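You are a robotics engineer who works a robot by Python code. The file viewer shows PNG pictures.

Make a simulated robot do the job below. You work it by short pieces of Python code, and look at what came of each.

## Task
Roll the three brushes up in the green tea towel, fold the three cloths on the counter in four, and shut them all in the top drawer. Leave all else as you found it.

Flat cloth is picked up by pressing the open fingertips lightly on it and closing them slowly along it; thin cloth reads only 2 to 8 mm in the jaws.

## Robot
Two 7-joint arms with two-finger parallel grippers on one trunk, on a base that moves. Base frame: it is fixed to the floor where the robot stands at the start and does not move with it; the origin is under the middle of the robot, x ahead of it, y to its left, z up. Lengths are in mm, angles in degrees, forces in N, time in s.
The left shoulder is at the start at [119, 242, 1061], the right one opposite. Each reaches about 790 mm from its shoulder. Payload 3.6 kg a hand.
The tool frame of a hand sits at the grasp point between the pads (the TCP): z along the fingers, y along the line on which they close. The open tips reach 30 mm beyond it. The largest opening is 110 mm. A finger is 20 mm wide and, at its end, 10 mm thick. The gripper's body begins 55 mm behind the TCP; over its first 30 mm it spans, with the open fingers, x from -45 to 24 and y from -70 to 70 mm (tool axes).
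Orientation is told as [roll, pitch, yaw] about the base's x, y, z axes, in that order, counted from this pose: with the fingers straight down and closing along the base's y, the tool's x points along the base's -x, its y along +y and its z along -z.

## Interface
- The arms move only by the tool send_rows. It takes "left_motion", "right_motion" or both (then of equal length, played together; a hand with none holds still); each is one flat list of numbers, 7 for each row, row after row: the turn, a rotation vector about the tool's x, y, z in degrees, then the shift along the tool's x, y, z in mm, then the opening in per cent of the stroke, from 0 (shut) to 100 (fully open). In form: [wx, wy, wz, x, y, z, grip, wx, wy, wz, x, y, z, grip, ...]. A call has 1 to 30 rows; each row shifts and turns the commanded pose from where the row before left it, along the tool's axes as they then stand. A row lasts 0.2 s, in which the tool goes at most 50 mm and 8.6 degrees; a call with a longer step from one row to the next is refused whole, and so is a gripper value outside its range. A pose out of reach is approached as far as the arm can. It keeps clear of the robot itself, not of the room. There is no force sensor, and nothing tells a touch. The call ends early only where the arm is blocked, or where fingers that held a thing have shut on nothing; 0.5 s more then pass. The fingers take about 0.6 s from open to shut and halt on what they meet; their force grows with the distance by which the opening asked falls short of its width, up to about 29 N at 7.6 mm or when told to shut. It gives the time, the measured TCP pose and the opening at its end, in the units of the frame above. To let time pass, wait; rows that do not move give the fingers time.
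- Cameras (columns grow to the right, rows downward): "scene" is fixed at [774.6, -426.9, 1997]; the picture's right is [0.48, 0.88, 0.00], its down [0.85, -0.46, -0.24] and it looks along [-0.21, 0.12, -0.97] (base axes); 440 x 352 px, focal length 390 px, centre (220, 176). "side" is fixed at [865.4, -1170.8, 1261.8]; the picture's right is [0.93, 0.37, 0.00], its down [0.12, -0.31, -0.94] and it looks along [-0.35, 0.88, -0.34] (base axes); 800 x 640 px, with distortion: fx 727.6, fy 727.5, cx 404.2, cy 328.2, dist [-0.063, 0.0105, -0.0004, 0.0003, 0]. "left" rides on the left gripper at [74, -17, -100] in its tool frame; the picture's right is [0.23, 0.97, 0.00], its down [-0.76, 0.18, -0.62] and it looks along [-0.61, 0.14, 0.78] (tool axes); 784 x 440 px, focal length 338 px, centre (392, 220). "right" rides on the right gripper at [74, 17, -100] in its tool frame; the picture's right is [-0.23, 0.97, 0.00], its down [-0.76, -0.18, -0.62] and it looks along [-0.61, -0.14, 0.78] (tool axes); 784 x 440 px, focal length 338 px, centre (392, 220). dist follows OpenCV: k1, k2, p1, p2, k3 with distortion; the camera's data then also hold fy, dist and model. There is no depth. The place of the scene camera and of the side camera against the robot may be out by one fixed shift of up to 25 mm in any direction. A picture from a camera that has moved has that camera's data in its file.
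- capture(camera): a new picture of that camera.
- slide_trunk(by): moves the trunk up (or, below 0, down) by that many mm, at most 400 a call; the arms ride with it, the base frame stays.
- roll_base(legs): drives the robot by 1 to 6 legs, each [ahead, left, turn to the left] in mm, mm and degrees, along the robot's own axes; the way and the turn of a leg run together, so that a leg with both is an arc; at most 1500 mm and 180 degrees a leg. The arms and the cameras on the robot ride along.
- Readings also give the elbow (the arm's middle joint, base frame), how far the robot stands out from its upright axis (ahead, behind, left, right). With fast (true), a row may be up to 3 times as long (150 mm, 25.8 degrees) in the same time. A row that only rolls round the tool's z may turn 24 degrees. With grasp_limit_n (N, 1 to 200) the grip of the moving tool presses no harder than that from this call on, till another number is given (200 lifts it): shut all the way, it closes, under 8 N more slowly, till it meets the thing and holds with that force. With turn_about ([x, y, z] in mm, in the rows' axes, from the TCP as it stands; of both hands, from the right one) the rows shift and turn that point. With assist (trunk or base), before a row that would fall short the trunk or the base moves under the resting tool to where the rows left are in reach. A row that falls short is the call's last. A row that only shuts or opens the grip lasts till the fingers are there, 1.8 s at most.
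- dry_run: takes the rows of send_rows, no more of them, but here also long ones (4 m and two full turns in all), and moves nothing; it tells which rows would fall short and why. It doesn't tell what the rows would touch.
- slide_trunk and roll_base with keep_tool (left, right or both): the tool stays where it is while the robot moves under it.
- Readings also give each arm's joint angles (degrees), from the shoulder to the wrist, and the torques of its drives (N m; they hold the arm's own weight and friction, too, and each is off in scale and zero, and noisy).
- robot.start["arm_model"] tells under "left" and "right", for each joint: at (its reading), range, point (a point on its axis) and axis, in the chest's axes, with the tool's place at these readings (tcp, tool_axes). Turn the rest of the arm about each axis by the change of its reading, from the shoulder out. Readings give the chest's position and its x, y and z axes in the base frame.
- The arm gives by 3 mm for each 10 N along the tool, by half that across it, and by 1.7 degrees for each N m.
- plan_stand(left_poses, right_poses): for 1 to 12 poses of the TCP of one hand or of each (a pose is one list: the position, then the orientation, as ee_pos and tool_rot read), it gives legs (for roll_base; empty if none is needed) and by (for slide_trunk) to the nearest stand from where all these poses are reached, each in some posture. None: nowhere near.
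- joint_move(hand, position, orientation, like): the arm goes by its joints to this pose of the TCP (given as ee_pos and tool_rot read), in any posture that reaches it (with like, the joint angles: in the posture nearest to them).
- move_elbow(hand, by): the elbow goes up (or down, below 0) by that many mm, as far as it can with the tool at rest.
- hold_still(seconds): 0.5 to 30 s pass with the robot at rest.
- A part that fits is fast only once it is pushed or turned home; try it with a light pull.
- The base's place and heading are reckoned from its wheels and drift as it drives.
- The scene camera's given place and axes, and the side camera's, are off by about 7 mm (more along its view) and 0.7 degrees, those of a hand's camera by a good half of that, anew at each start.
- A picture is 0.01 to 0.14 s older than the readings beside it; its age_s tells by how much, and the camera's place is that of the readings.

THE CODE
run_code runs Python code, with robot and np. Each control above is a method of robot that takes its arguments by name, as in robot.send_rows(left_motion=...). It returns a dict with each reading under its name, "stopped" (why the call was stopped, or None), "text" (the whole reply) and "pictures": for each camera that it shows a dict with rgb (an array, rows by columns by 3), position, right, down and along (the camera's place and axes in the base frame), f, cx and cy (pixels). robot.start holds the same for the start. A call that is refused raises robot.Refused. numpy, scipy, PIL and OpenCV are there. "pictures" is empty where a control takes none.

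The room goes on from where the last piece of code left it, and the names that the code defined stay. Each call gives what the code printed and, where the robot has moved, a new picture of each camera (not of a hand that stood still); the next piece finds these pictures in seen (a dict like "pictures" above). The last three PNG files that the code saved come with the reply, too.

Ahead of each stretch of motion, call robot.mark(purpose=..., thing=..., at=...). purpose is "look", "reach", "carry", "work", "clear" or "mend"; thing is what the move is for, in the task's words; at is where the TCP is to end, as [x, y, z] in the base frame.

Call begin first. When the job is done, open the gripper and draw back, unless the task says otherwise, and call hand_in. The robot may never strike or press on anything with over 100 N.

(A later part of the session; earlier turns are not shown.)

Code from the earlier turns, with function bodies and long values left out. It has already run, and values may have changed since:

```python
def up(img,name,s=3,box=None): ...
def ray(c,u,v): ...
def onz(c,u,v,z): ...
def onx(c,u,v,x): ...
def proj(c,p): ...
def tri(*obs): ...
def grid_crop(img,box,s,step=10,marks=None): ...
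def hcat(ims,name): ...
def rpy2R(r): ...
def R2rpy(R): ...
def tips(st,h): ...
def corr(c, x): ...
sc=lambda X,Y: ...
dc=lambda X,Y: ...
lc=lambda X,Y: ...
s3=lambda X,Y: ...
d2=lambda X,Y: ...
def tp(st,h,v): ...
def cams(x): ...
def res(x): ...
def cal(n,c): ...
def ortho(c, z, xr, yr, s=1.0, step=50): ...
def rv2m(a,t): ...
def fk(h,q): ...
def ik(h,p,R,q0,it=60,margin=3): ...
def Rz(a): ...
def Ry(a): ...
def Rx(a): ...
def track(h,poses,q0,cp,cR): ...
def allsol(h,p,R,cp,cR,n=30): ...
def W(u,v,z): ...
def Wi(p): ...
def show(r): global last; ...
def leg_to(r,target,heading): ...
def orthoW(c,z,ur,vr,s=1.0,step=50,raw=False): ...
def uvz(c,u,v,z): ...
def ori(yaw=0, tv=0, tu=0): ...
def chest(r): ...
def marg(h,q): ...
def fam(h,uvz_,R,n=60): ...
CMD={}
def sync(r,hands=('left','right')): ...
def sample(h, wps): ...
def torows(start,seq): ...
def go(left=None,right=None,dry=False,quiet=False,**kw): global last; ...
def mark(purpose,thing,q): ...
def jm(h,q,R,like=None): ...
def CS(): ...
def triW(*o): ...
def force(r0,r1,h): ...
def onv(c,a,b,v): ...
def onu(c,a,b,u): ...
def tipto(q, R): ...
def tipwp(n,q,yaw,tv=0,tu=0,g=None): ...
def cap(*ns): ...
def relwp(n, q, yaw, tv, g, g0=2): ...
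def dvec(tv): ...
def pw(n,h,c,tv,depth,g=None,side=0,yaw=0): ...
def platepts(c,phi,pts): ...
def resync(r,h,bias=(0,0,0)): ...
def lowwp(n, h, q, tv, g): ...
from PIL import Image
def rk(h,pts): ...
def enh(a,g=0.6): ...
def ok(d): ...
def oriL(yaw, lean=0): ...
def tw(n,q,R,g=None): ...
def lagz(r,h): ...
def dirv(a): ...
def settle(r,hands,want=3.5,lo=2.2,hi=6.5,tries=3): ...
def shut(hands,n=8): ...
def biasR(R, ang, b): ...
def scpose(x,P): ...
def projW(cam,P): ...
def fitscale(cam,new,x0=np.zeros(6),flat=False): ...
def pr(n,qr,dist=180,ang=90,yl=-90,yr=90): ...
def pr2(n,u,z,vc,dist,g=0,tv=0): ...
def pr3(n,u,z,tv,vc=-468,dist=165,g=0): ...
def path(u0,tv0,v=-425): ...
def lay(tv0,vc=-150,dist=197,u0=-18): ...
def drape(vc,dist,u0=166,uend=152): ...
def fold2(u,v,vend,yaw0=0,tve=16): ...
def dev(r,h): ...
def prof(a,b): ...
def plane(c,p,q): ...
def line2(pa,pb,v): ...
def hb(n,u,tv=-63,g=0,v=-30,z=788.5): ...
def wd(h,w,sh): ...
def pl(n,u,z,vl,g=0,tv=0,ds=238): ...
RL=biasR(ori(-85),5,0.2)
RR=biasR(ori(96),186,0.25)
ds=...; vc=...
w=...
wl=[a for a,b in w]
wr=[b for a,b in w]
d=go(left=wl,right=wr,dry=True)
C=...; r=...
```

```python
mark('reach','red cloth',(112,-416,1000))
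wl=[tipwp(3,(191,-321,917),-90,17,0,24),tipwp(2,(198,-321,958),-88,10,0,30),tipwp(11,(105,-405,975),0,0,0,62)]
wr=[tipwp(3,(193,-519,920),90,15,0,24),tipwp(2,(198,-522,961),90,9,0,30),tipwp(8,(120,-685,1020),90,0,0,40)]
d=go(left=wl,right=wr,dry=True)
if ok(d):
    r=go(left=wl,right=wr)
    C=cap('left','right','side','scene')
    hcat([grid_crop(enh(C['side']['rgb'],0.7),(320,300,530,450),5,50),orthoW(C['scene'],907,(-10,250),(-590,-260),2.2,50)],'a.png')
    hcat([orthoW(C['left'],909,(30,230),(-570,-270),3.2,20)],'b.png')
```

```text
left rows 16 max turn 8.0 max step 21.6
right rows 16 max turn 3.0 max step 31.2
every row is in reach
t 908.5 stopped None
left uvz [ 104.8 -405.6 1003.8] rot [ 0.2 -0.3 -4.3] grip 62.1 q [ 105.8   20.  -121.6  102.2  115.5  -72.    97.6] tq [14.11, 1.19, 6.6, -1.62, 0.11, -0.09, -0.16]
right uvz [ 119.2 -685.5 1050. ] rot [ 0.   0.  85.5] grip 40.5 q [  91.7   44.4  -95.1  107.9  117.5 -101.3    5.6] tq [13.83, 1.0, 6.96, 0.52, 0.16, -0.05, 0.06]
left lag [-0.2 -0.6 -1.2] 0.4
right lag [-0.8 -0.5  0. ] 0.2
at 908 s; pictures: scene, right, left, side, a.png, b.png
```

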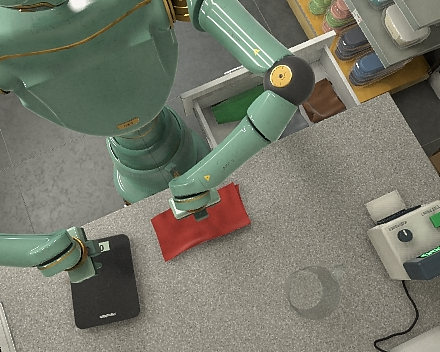

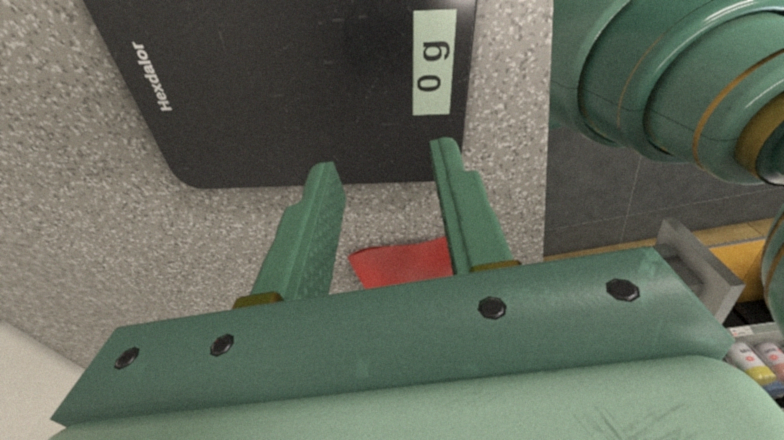

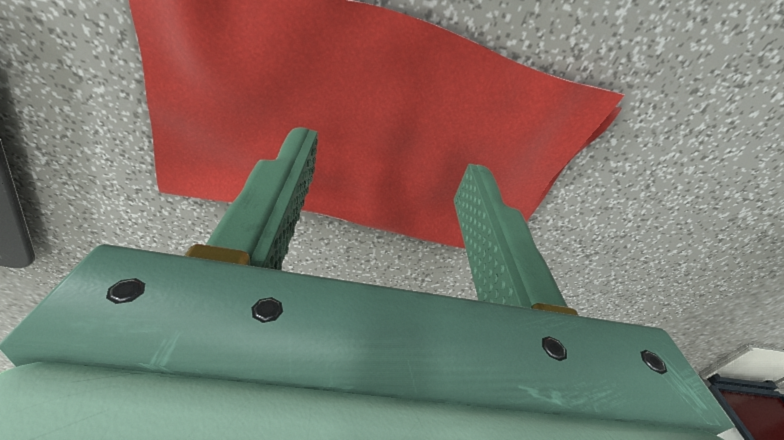

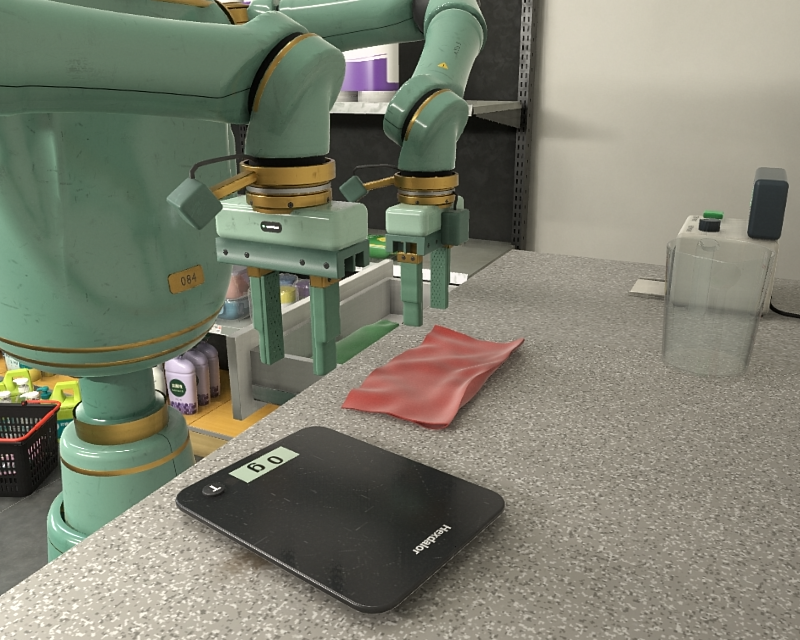

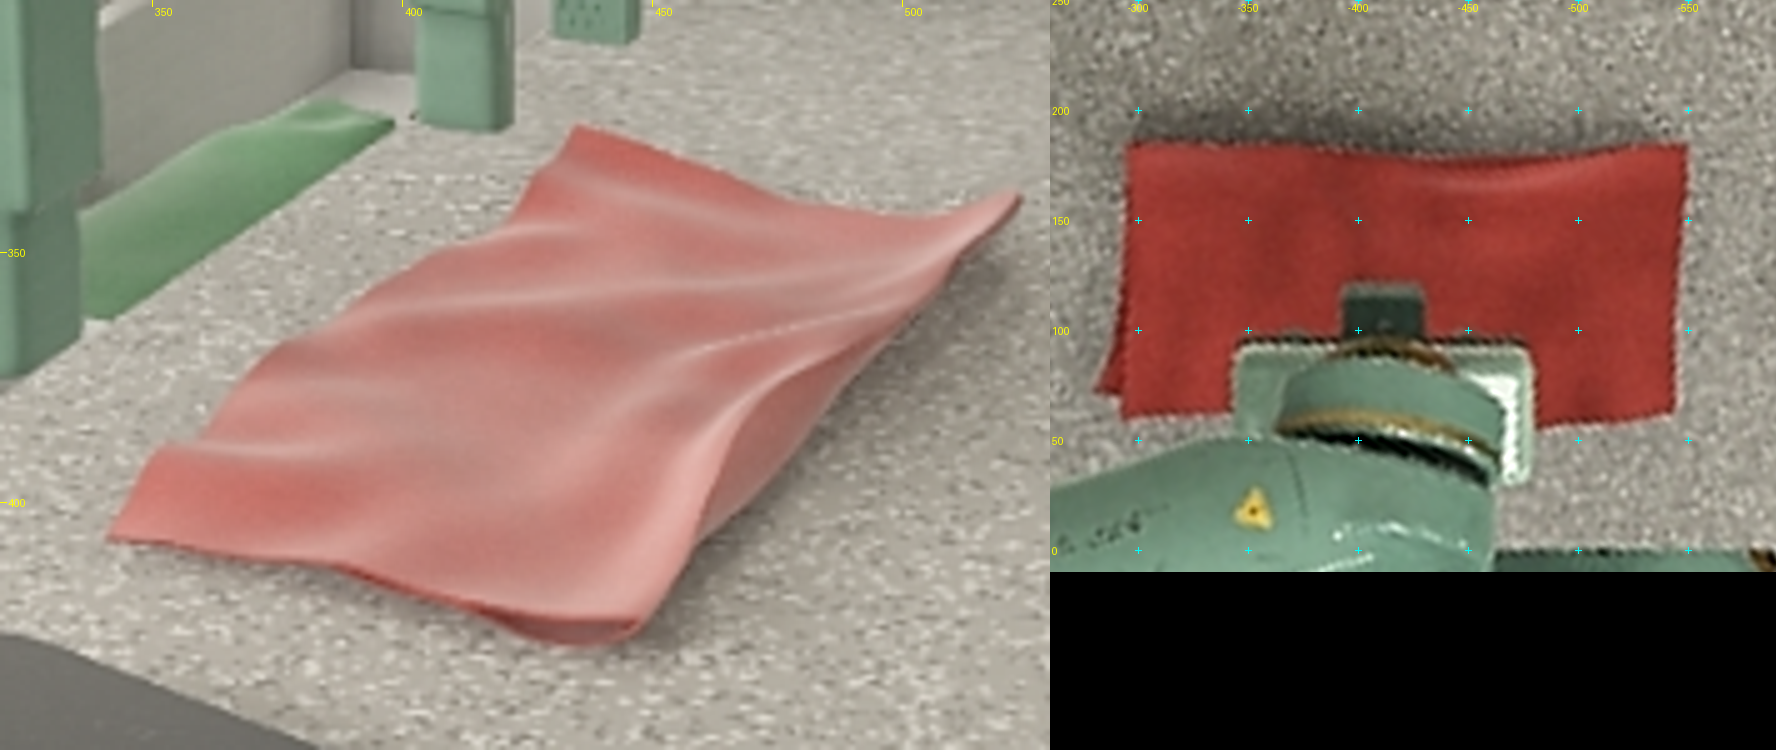

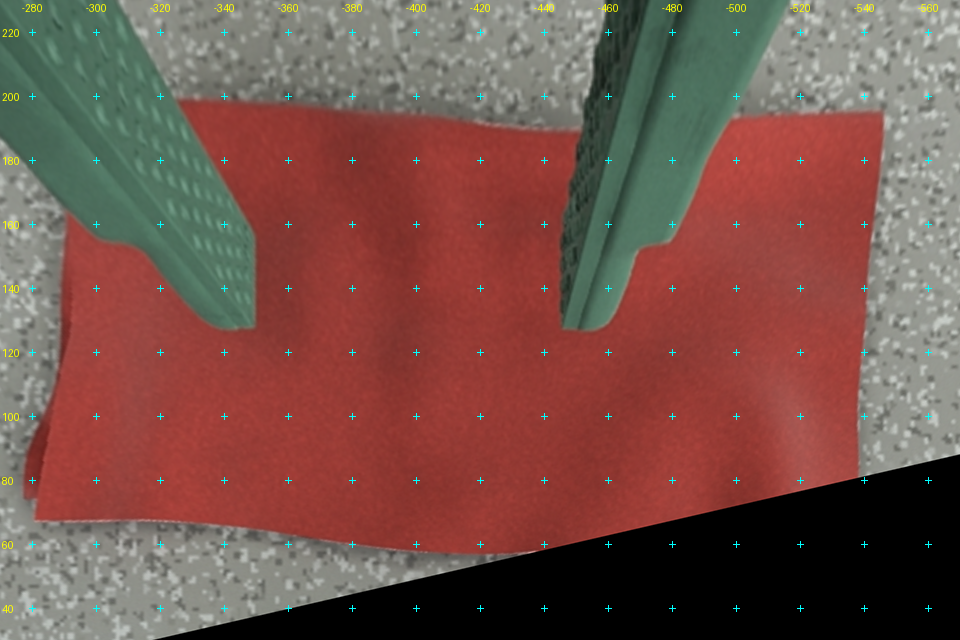

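```python
mark('reach','red cloth',(111,-414,932))
RL=biasR(ori(0),-90,0.3)
r=go(left=[tw(2,(111,-413.5,930),RL,62),tw(2,(111,-413.5,901.5),RL,62)])
dv=dev(r,'left');print(dv.round(2).tolist())
if 4<lagz(r,'left')<7 and abs(dv[0])<0.35:
    r=go(left=[(6,None,None,26)])
C=cap('left','side')
hcat([Image.fromarray(enh(C['left']['rgb'],0.7)),grid_crop(enh(C['side']['rgb'],0.7),(330,300,540,450),4,50)],'a.png')
```

```text
t 909.8 stopped None
left uvz [ 111.3 -414.8  937.6] rot [ 0.3 -0.1 -4.4] grip 62.4 q [  96.5   16.1 -123.    93.8  108.6  -67.9   95.4] tq [8.78, -0.61, 2.5, -0.95, -0.06, 0.3, -0.13]
right uvz [ 118.2 -685.2 1050.8] rot [-0.1  0.  85.5] grip 40.5 q [  91.7   44.4  -95.1  107.9  117.4 -101.2    5.6] tq [12.99, 0.15, 6.94, 0.07, 0.04, 0.04, 0.0]
left lag [ 0.3 -1.1  6.1] 0.2
[-0.0, -0.1, -0.12]
t 911.3 stopped None
left uvz [ 111.4 -415.1  937.6] rot [ 0.3 -0.4 -4.4] grip 25.1 q [  96.5   16.1 -123.    94.   108.3  -67.7   95.7] tq [7.63, -0.99, 2.23, -1.17, 0.01, 0.31, -0.13]
right uvz [ 118.1 -685.2 1051. ] rot [-0.1  0.  85.5] grip 40.5 q [  91.8   44.4  -95.1  107.9  117.5 -101.3    5.6] tq [13.36, 0.5, 6.82, 0.36, 0.02, -0.01, 0.04]
left lag [ 0.4 -1.5  6.1] 0.4
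at 911 s; pictures: scene, left, side, a.png
```

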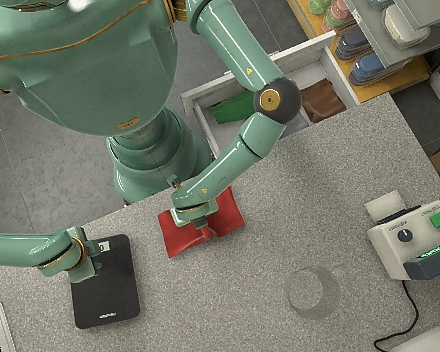

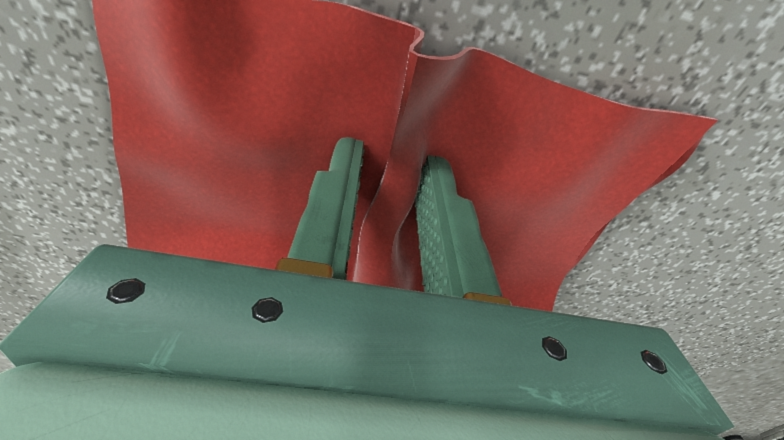

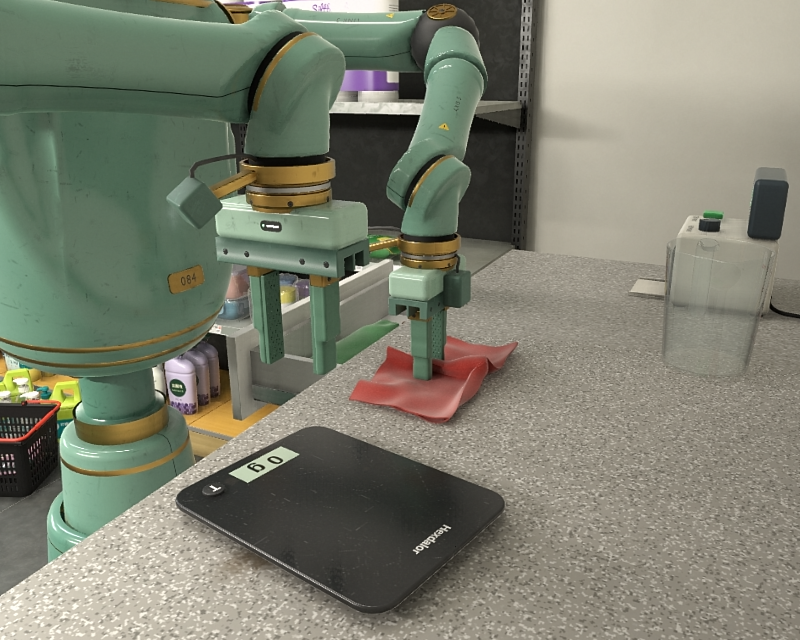

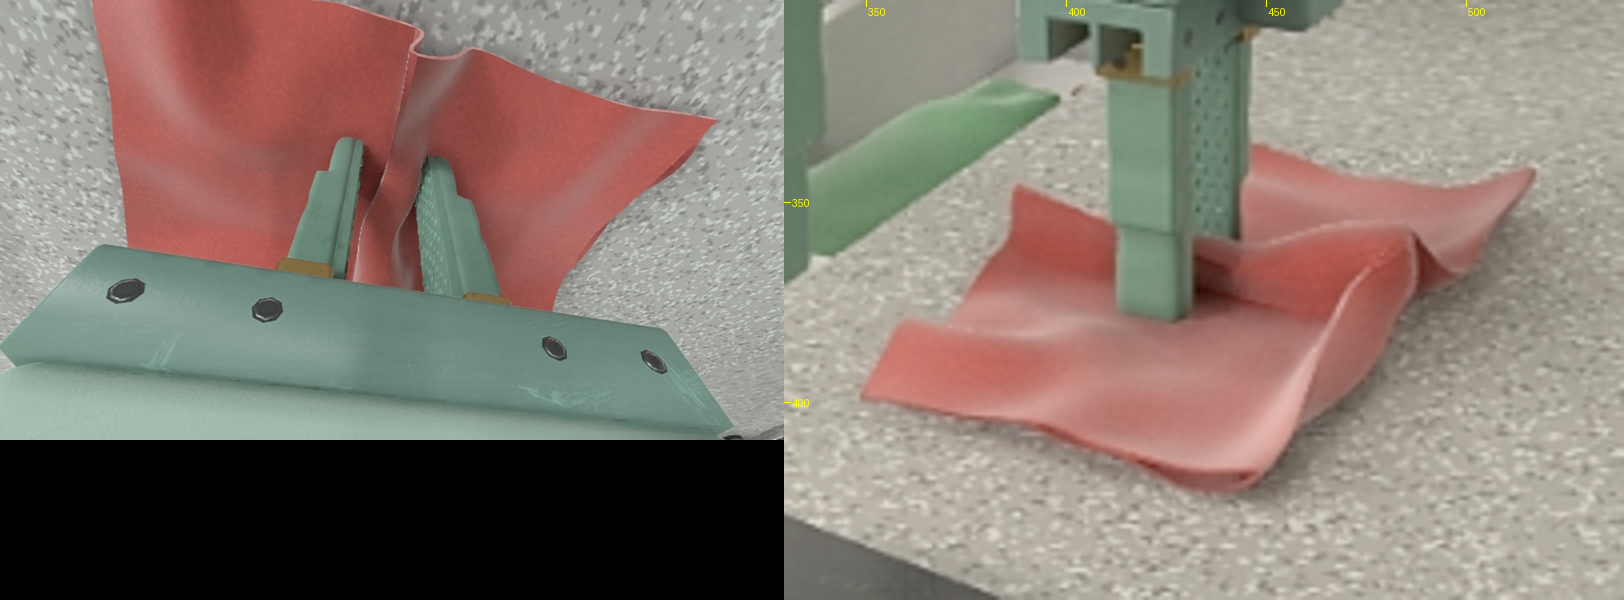

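```python
hcat([grid_crop(enh(C['left']['rgb'],0.6),(360,10,500,130),7,10),grid_crop(enh(C['left']['rgb'],0.6),(330,120,460,295),5,10)],'a.png')
hcat([grid_crop(enh(C['side']['rgb'],0.6),(430,335,510,415),10,10),orthoW(C['left'],907,(30,230),(-540,-290),3.2,20)],'b.png')
```

```text
at 911 s; pictures: a.png, b.png
```

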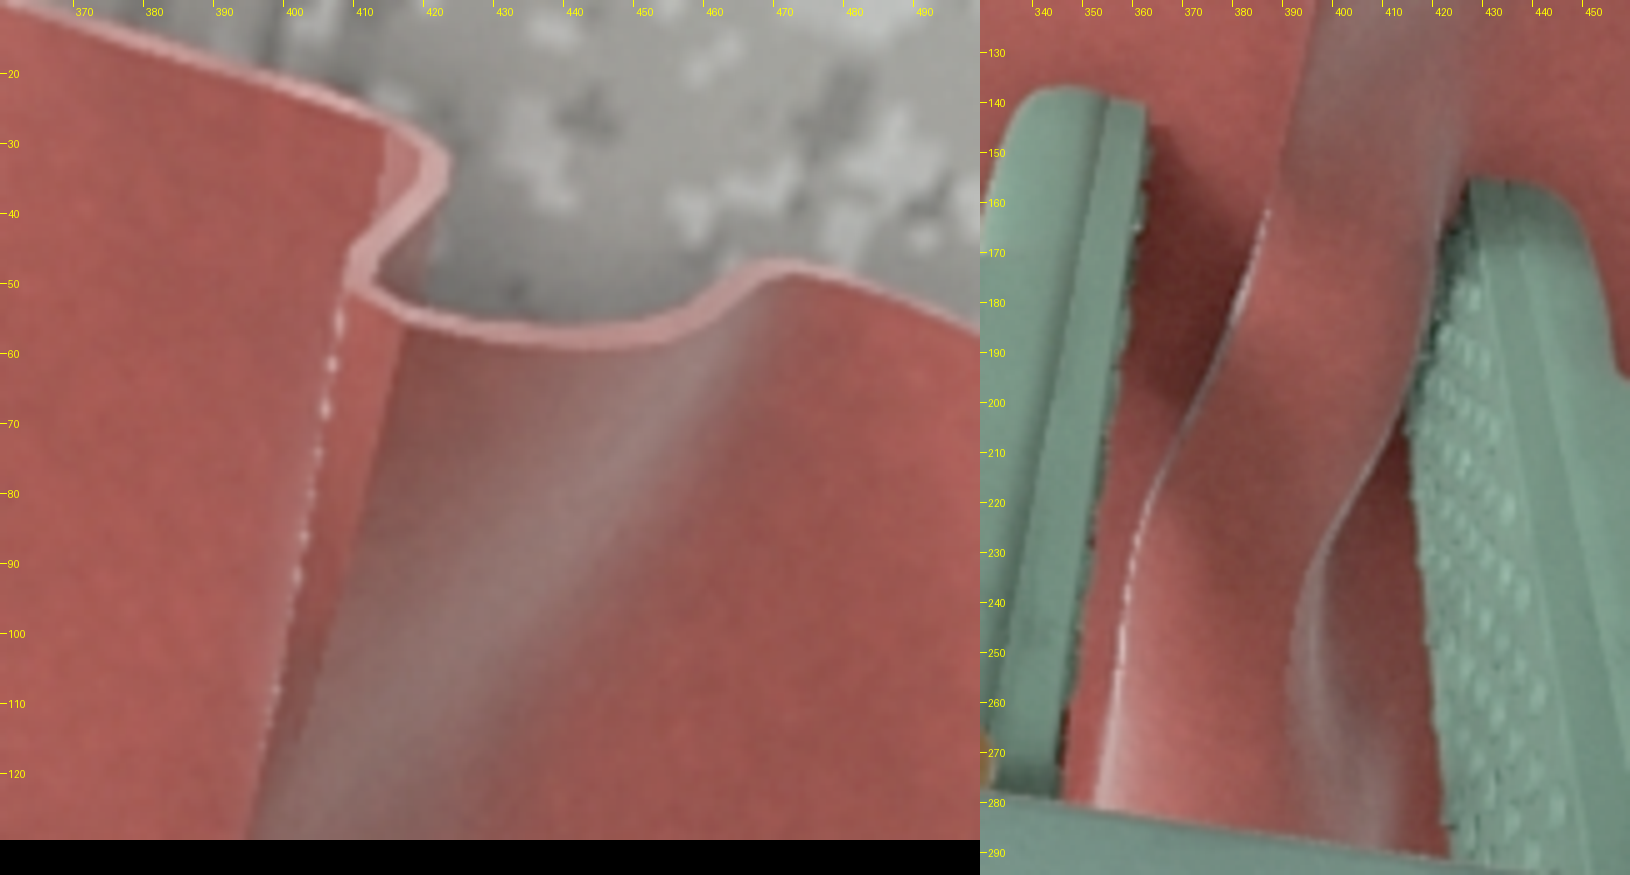

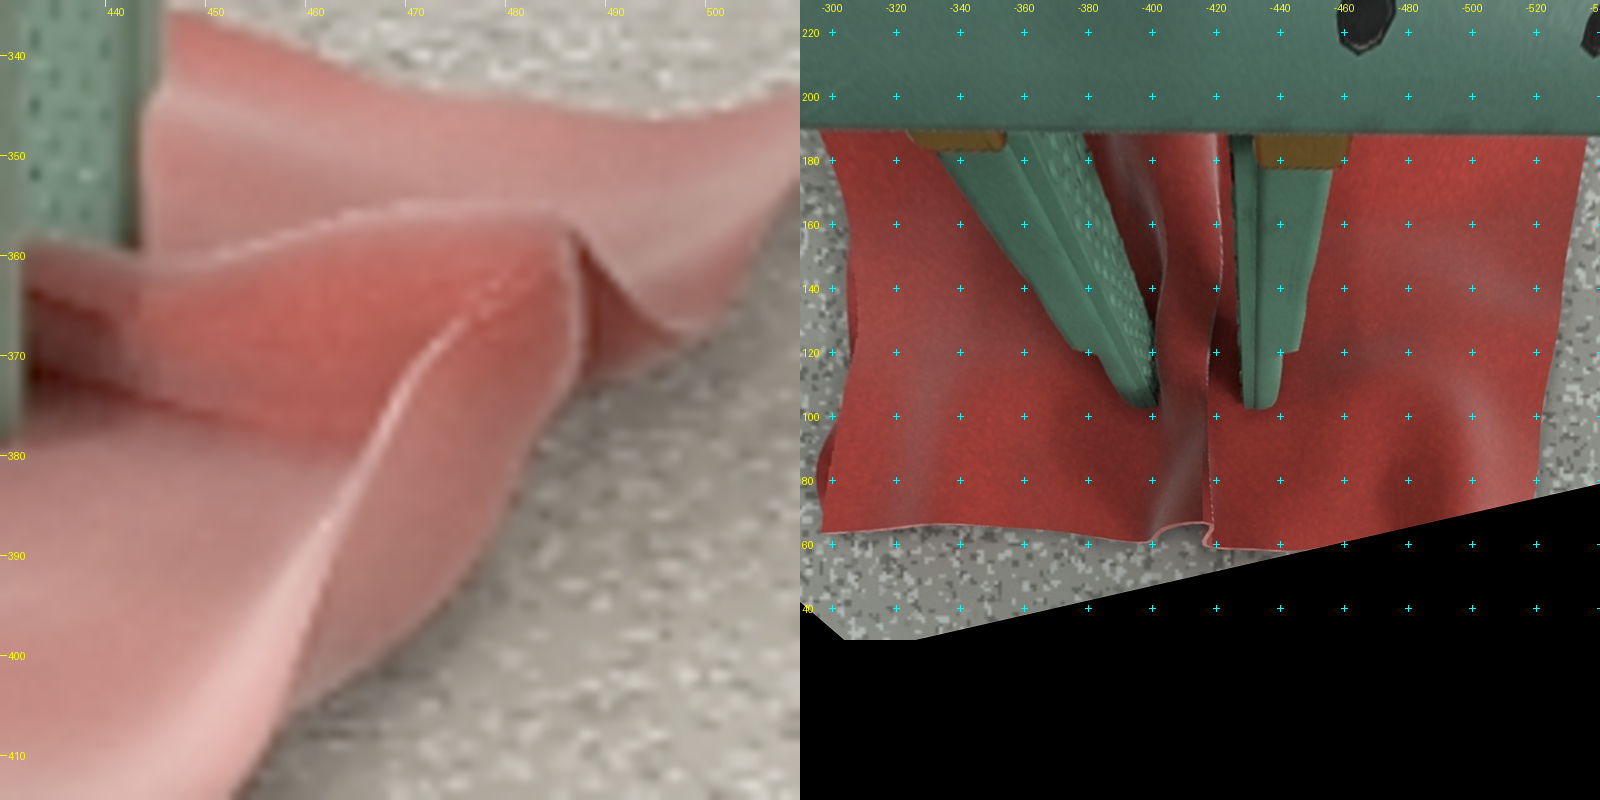

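```python
r=go(left=[(5,None,None,0),(2,None,None,0)],quiet=True);print(r['left_grip_width'])
Ca=cap('left','side')
hcat([grid_crop(enh(Ca['left']['rgb'],0.6),(300,0,560,295),2.5,20),grid_crop(enh(Ca['side']['rgb'],0.7),(330,300,540,450),4,50)],'a.png')
if r['left_grip_width']>5:
    mark('work','red cloth',(110,-414,1080))
    r=go(left=[tipwp(2,(111,-414,912),0,0,0,0),tipwp(2,(111,-414,946),0,0,0,0)])
    C=cap('left','side')
    hcat([Image.fromarray(enh(C['left']['rgb'],0.7)),grid_crop(enh(C['side']['rgb'],0.7),(330,290,540,440),4,50)],'b.png')
```

```text
left lag [ 0.7 -2.1  6.1] 0.3
11.3
t 914.8 stopped None
left uvz [ 111. -415.  976.] rot [ 0.2 -0.1 -4. ] grip 9.7 q [ 101.4   17.6 -121.6   97.7  112.9  -70.8   96.9] tq [13.8, 0.17, 6.31, -1.65, 0.07, -0.06, -0.16]
right uvz [ 119.1 -684.9 1050.2] rot [-0.1  0.  85.5] grip 40.5 q [  91.8   44.3  -95.1  107.9  117.5 -101.3    5.7] tq [13.09, 0.47, 7.05, 0.46, 0.03, -0.04, 0.03]
left lag [-0. -1.  0.] 0.4
at 915 s; pictures: scene, left, side, a.png, b.png
```

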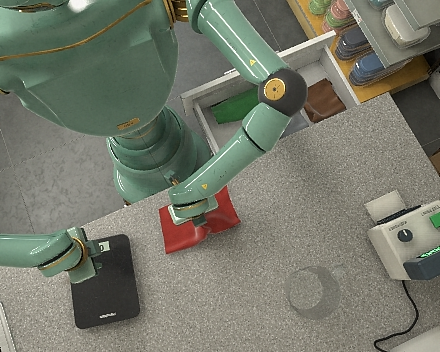

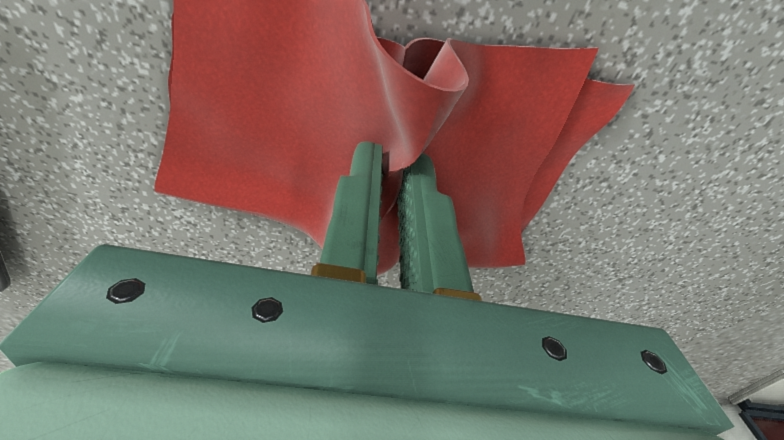

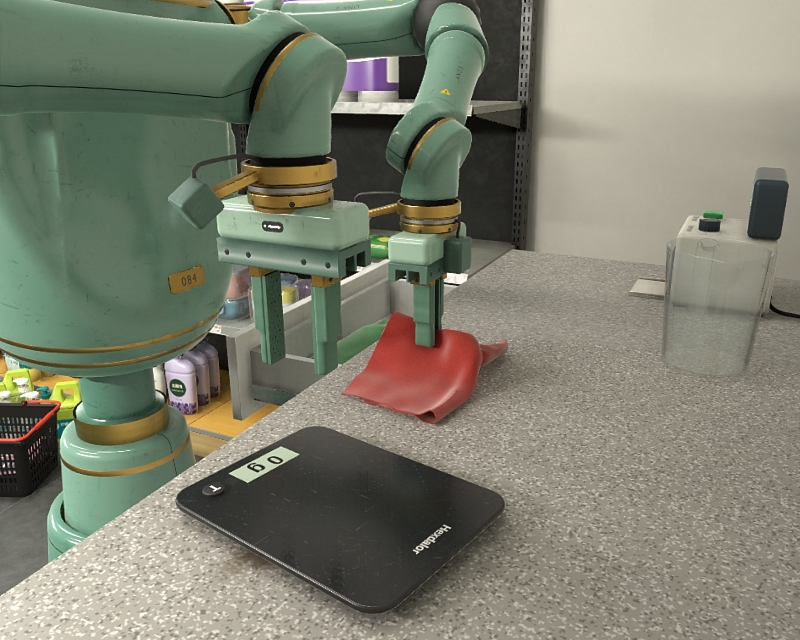

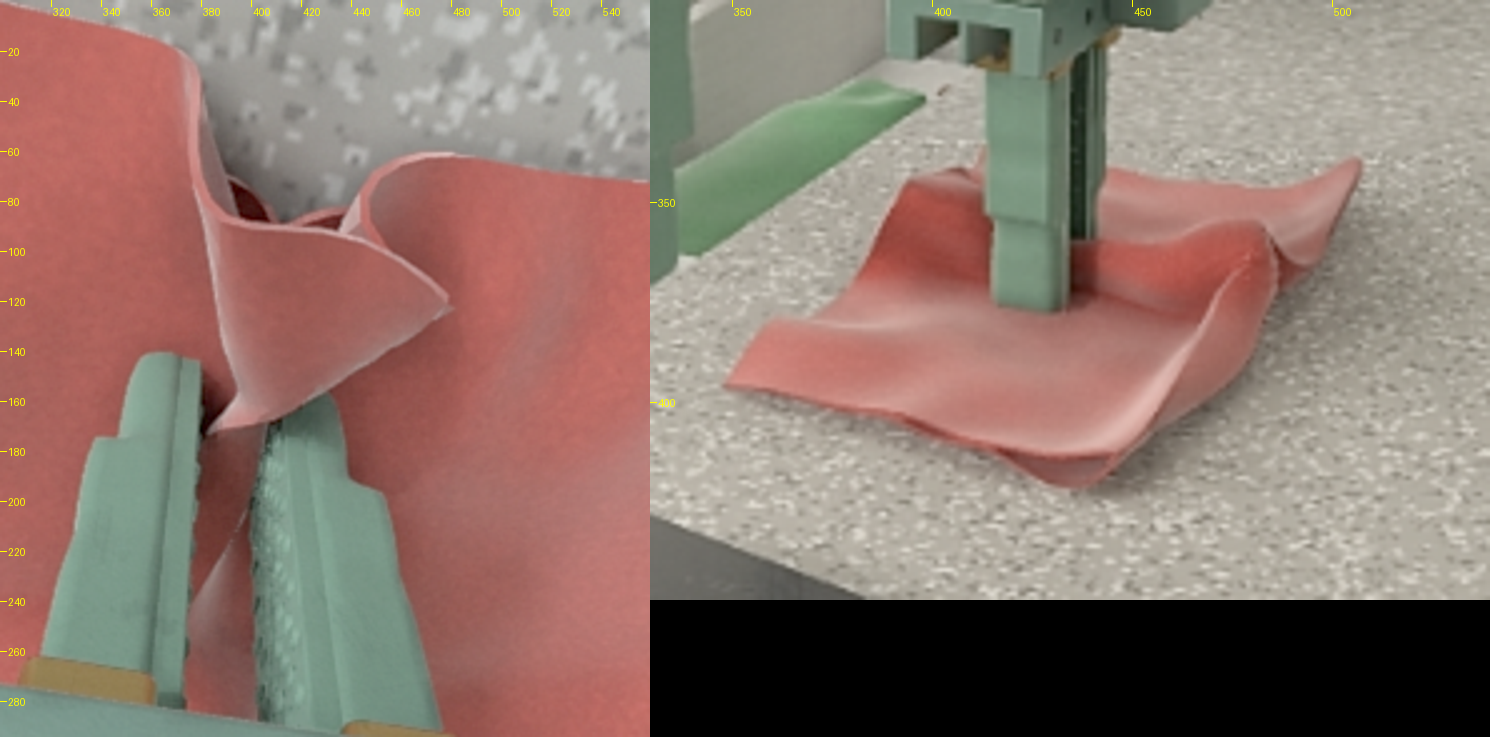

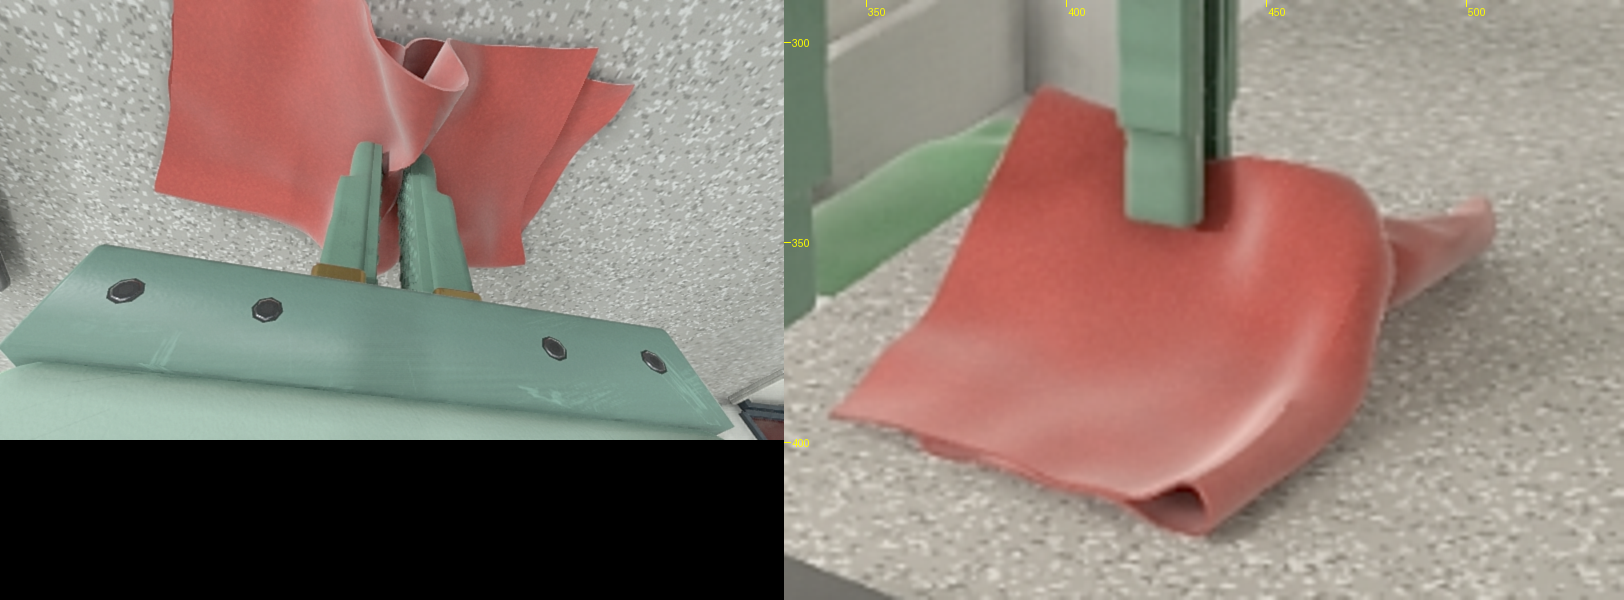

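```python
import linecache
C=cap('scene','side','left','right')
Image.fromarray(enh(C['left']['rgb'],0.8)).resize((1568,880),Image.BICUBIC).save('a.png')
Image.fromarray(enh(C['right']['rgb'],0.8)).resize((1568,880),Image.BICUBIC).save('b.png')
p=projW(C['side'],[111,-414,920])[0];print(p)
hcat([grid_crop(enh(C['side']['rgb'],0.8),(int(p[0])-90,int(p[1])-70,int(p[0])+90,int(p[1])+60),5,20),orthoW(C['scene'],908,(-60,300),(-620,-220),2)],'c.png')
ks=sorted([k for k in linecache.cache if k.startswith('code')],key=lambda k:int(k[4:]))
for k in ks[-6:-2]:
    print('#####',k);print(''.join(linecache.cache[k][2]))
```

```text
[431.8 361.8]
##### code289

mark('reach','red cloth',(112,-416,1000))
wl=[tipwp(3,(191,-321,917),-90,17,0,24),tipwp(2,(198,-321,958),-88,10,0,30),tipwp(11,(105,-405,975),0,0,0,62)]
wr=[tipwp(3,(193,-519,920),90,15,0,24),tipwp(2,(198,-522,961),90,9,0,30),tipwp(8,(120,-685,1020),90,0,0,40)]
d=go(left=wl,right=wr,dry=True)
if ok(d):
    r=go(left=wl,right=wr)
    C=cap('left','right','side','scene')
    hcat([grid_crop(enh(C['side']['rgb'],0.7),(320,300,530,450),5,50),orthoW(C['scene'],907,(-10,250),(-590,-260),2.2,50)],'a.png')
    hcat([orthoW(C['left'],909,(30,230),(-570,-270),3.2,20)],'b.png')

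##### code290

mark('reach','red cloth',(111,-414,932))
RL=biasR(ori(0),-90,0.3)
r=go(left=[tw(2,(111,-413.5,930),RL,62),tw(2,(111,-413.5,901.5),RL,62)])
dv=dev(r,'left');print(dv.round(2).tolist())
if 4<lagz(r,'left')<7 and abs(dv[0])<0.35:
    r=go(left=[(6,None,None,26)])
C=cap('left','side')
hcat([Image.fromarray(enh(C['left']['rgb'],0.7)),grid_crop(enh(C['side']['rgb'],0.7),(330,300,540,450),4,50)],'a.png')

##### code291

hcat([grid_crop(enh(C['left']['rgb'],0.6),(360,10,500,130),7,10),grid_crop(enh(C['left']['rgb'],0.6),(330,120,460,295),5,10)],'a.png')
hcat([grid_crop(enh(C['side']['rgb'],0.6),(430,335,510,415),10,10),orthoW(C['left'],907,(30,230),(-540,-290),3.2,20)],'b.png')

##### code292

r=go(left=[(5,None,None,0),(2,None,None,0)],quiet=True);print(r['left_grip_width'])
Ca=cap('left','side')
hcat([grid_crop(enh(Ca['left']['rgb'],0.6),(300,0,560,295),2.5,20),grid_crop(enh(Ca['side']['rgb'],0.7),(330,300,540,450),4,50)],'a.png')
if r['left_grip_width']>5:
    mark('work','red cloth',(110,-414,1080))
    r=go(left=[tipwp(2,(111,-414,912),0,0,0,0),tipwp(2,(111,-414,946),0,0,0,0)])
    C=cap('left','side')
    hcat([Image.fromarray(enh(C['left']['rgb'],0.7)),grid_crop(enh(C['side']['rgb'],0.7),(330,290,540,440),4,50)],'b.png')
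at 915 s; pictures: a.png, b.png, c.png
```

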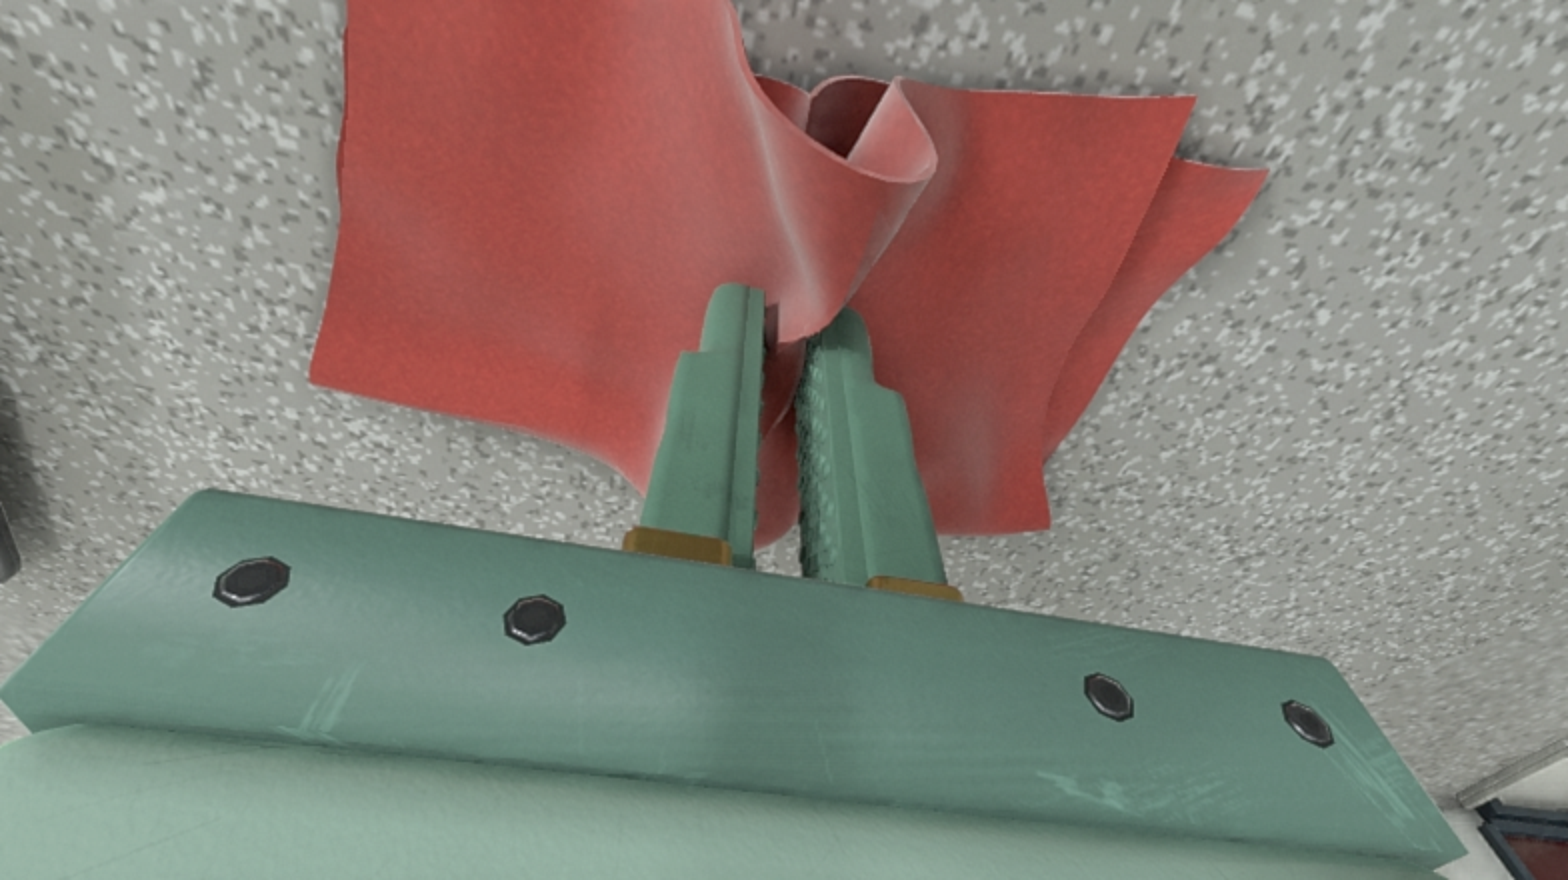

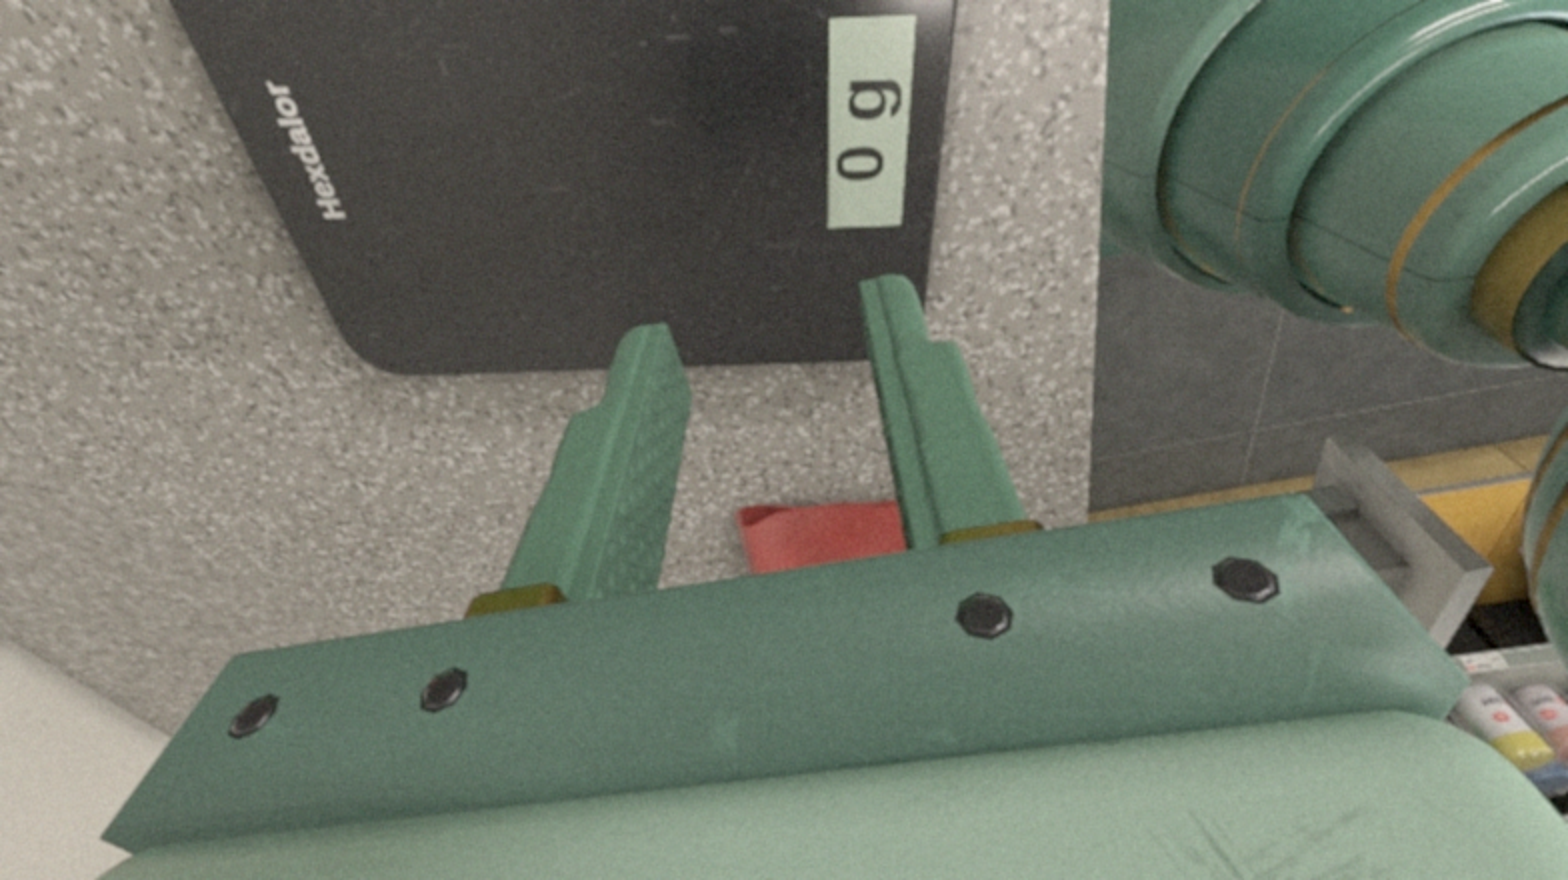

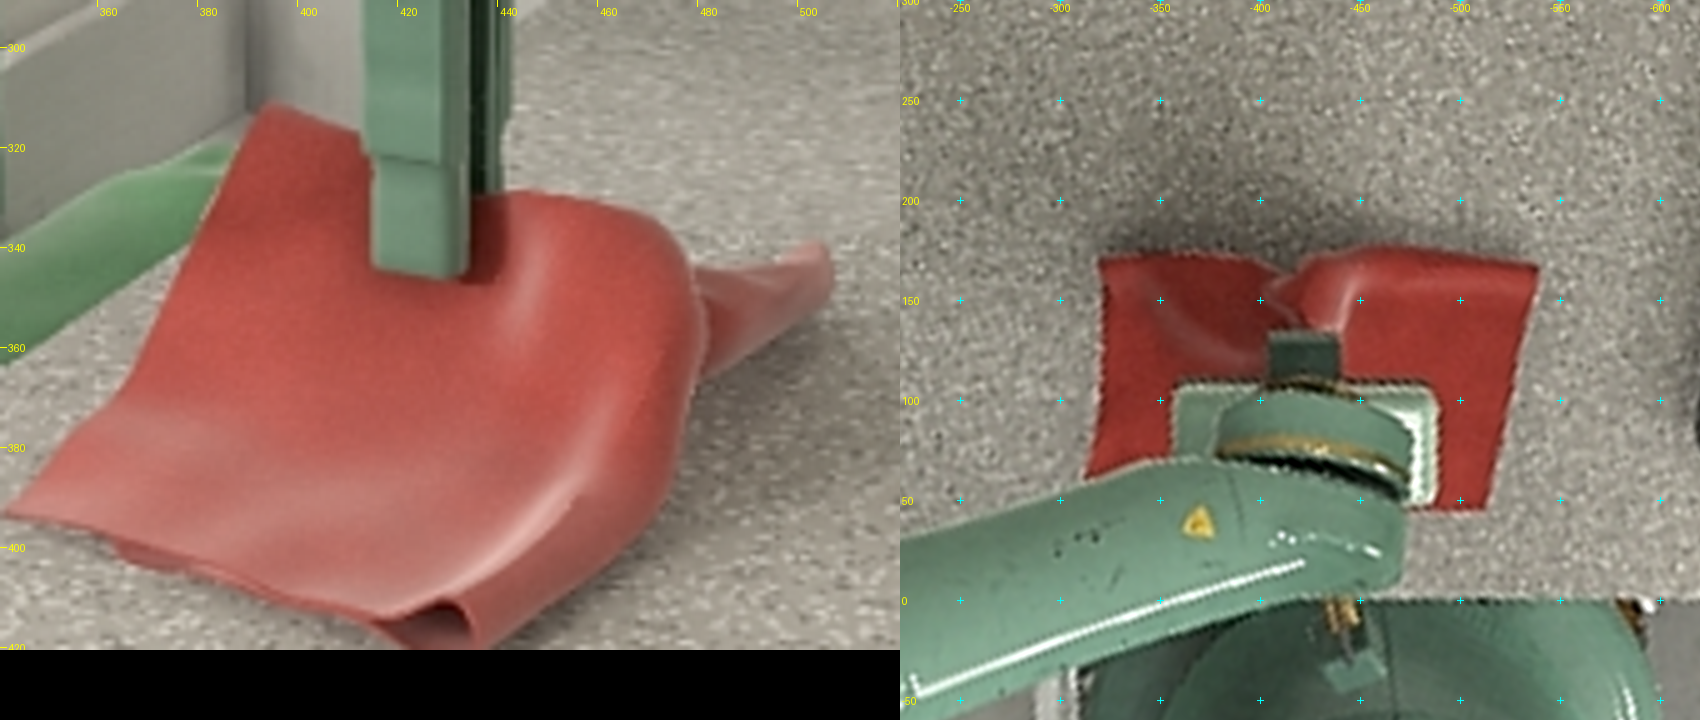

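```python
hcat([grid_crop(enh(C['left']['rgb'],0.6),(340,0,500,290),4,20),grid_crop(enh(Ca['left']['rgb'],0.6),(340,0,500,290),4,20)],'a.png')
hcat([orthoW(C['left'],908,(10,220),(-560,-280),3,20),orthoW(Ca['left'],908,(10,220),(-560,-280),3,20)],'b.png')
import re
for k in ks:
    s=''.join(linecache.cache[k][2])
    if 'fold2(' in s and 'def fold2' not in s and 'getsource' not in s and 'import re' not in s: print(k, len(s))
```

```text
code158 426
at 915 s; pictures: a.png, b.png
```

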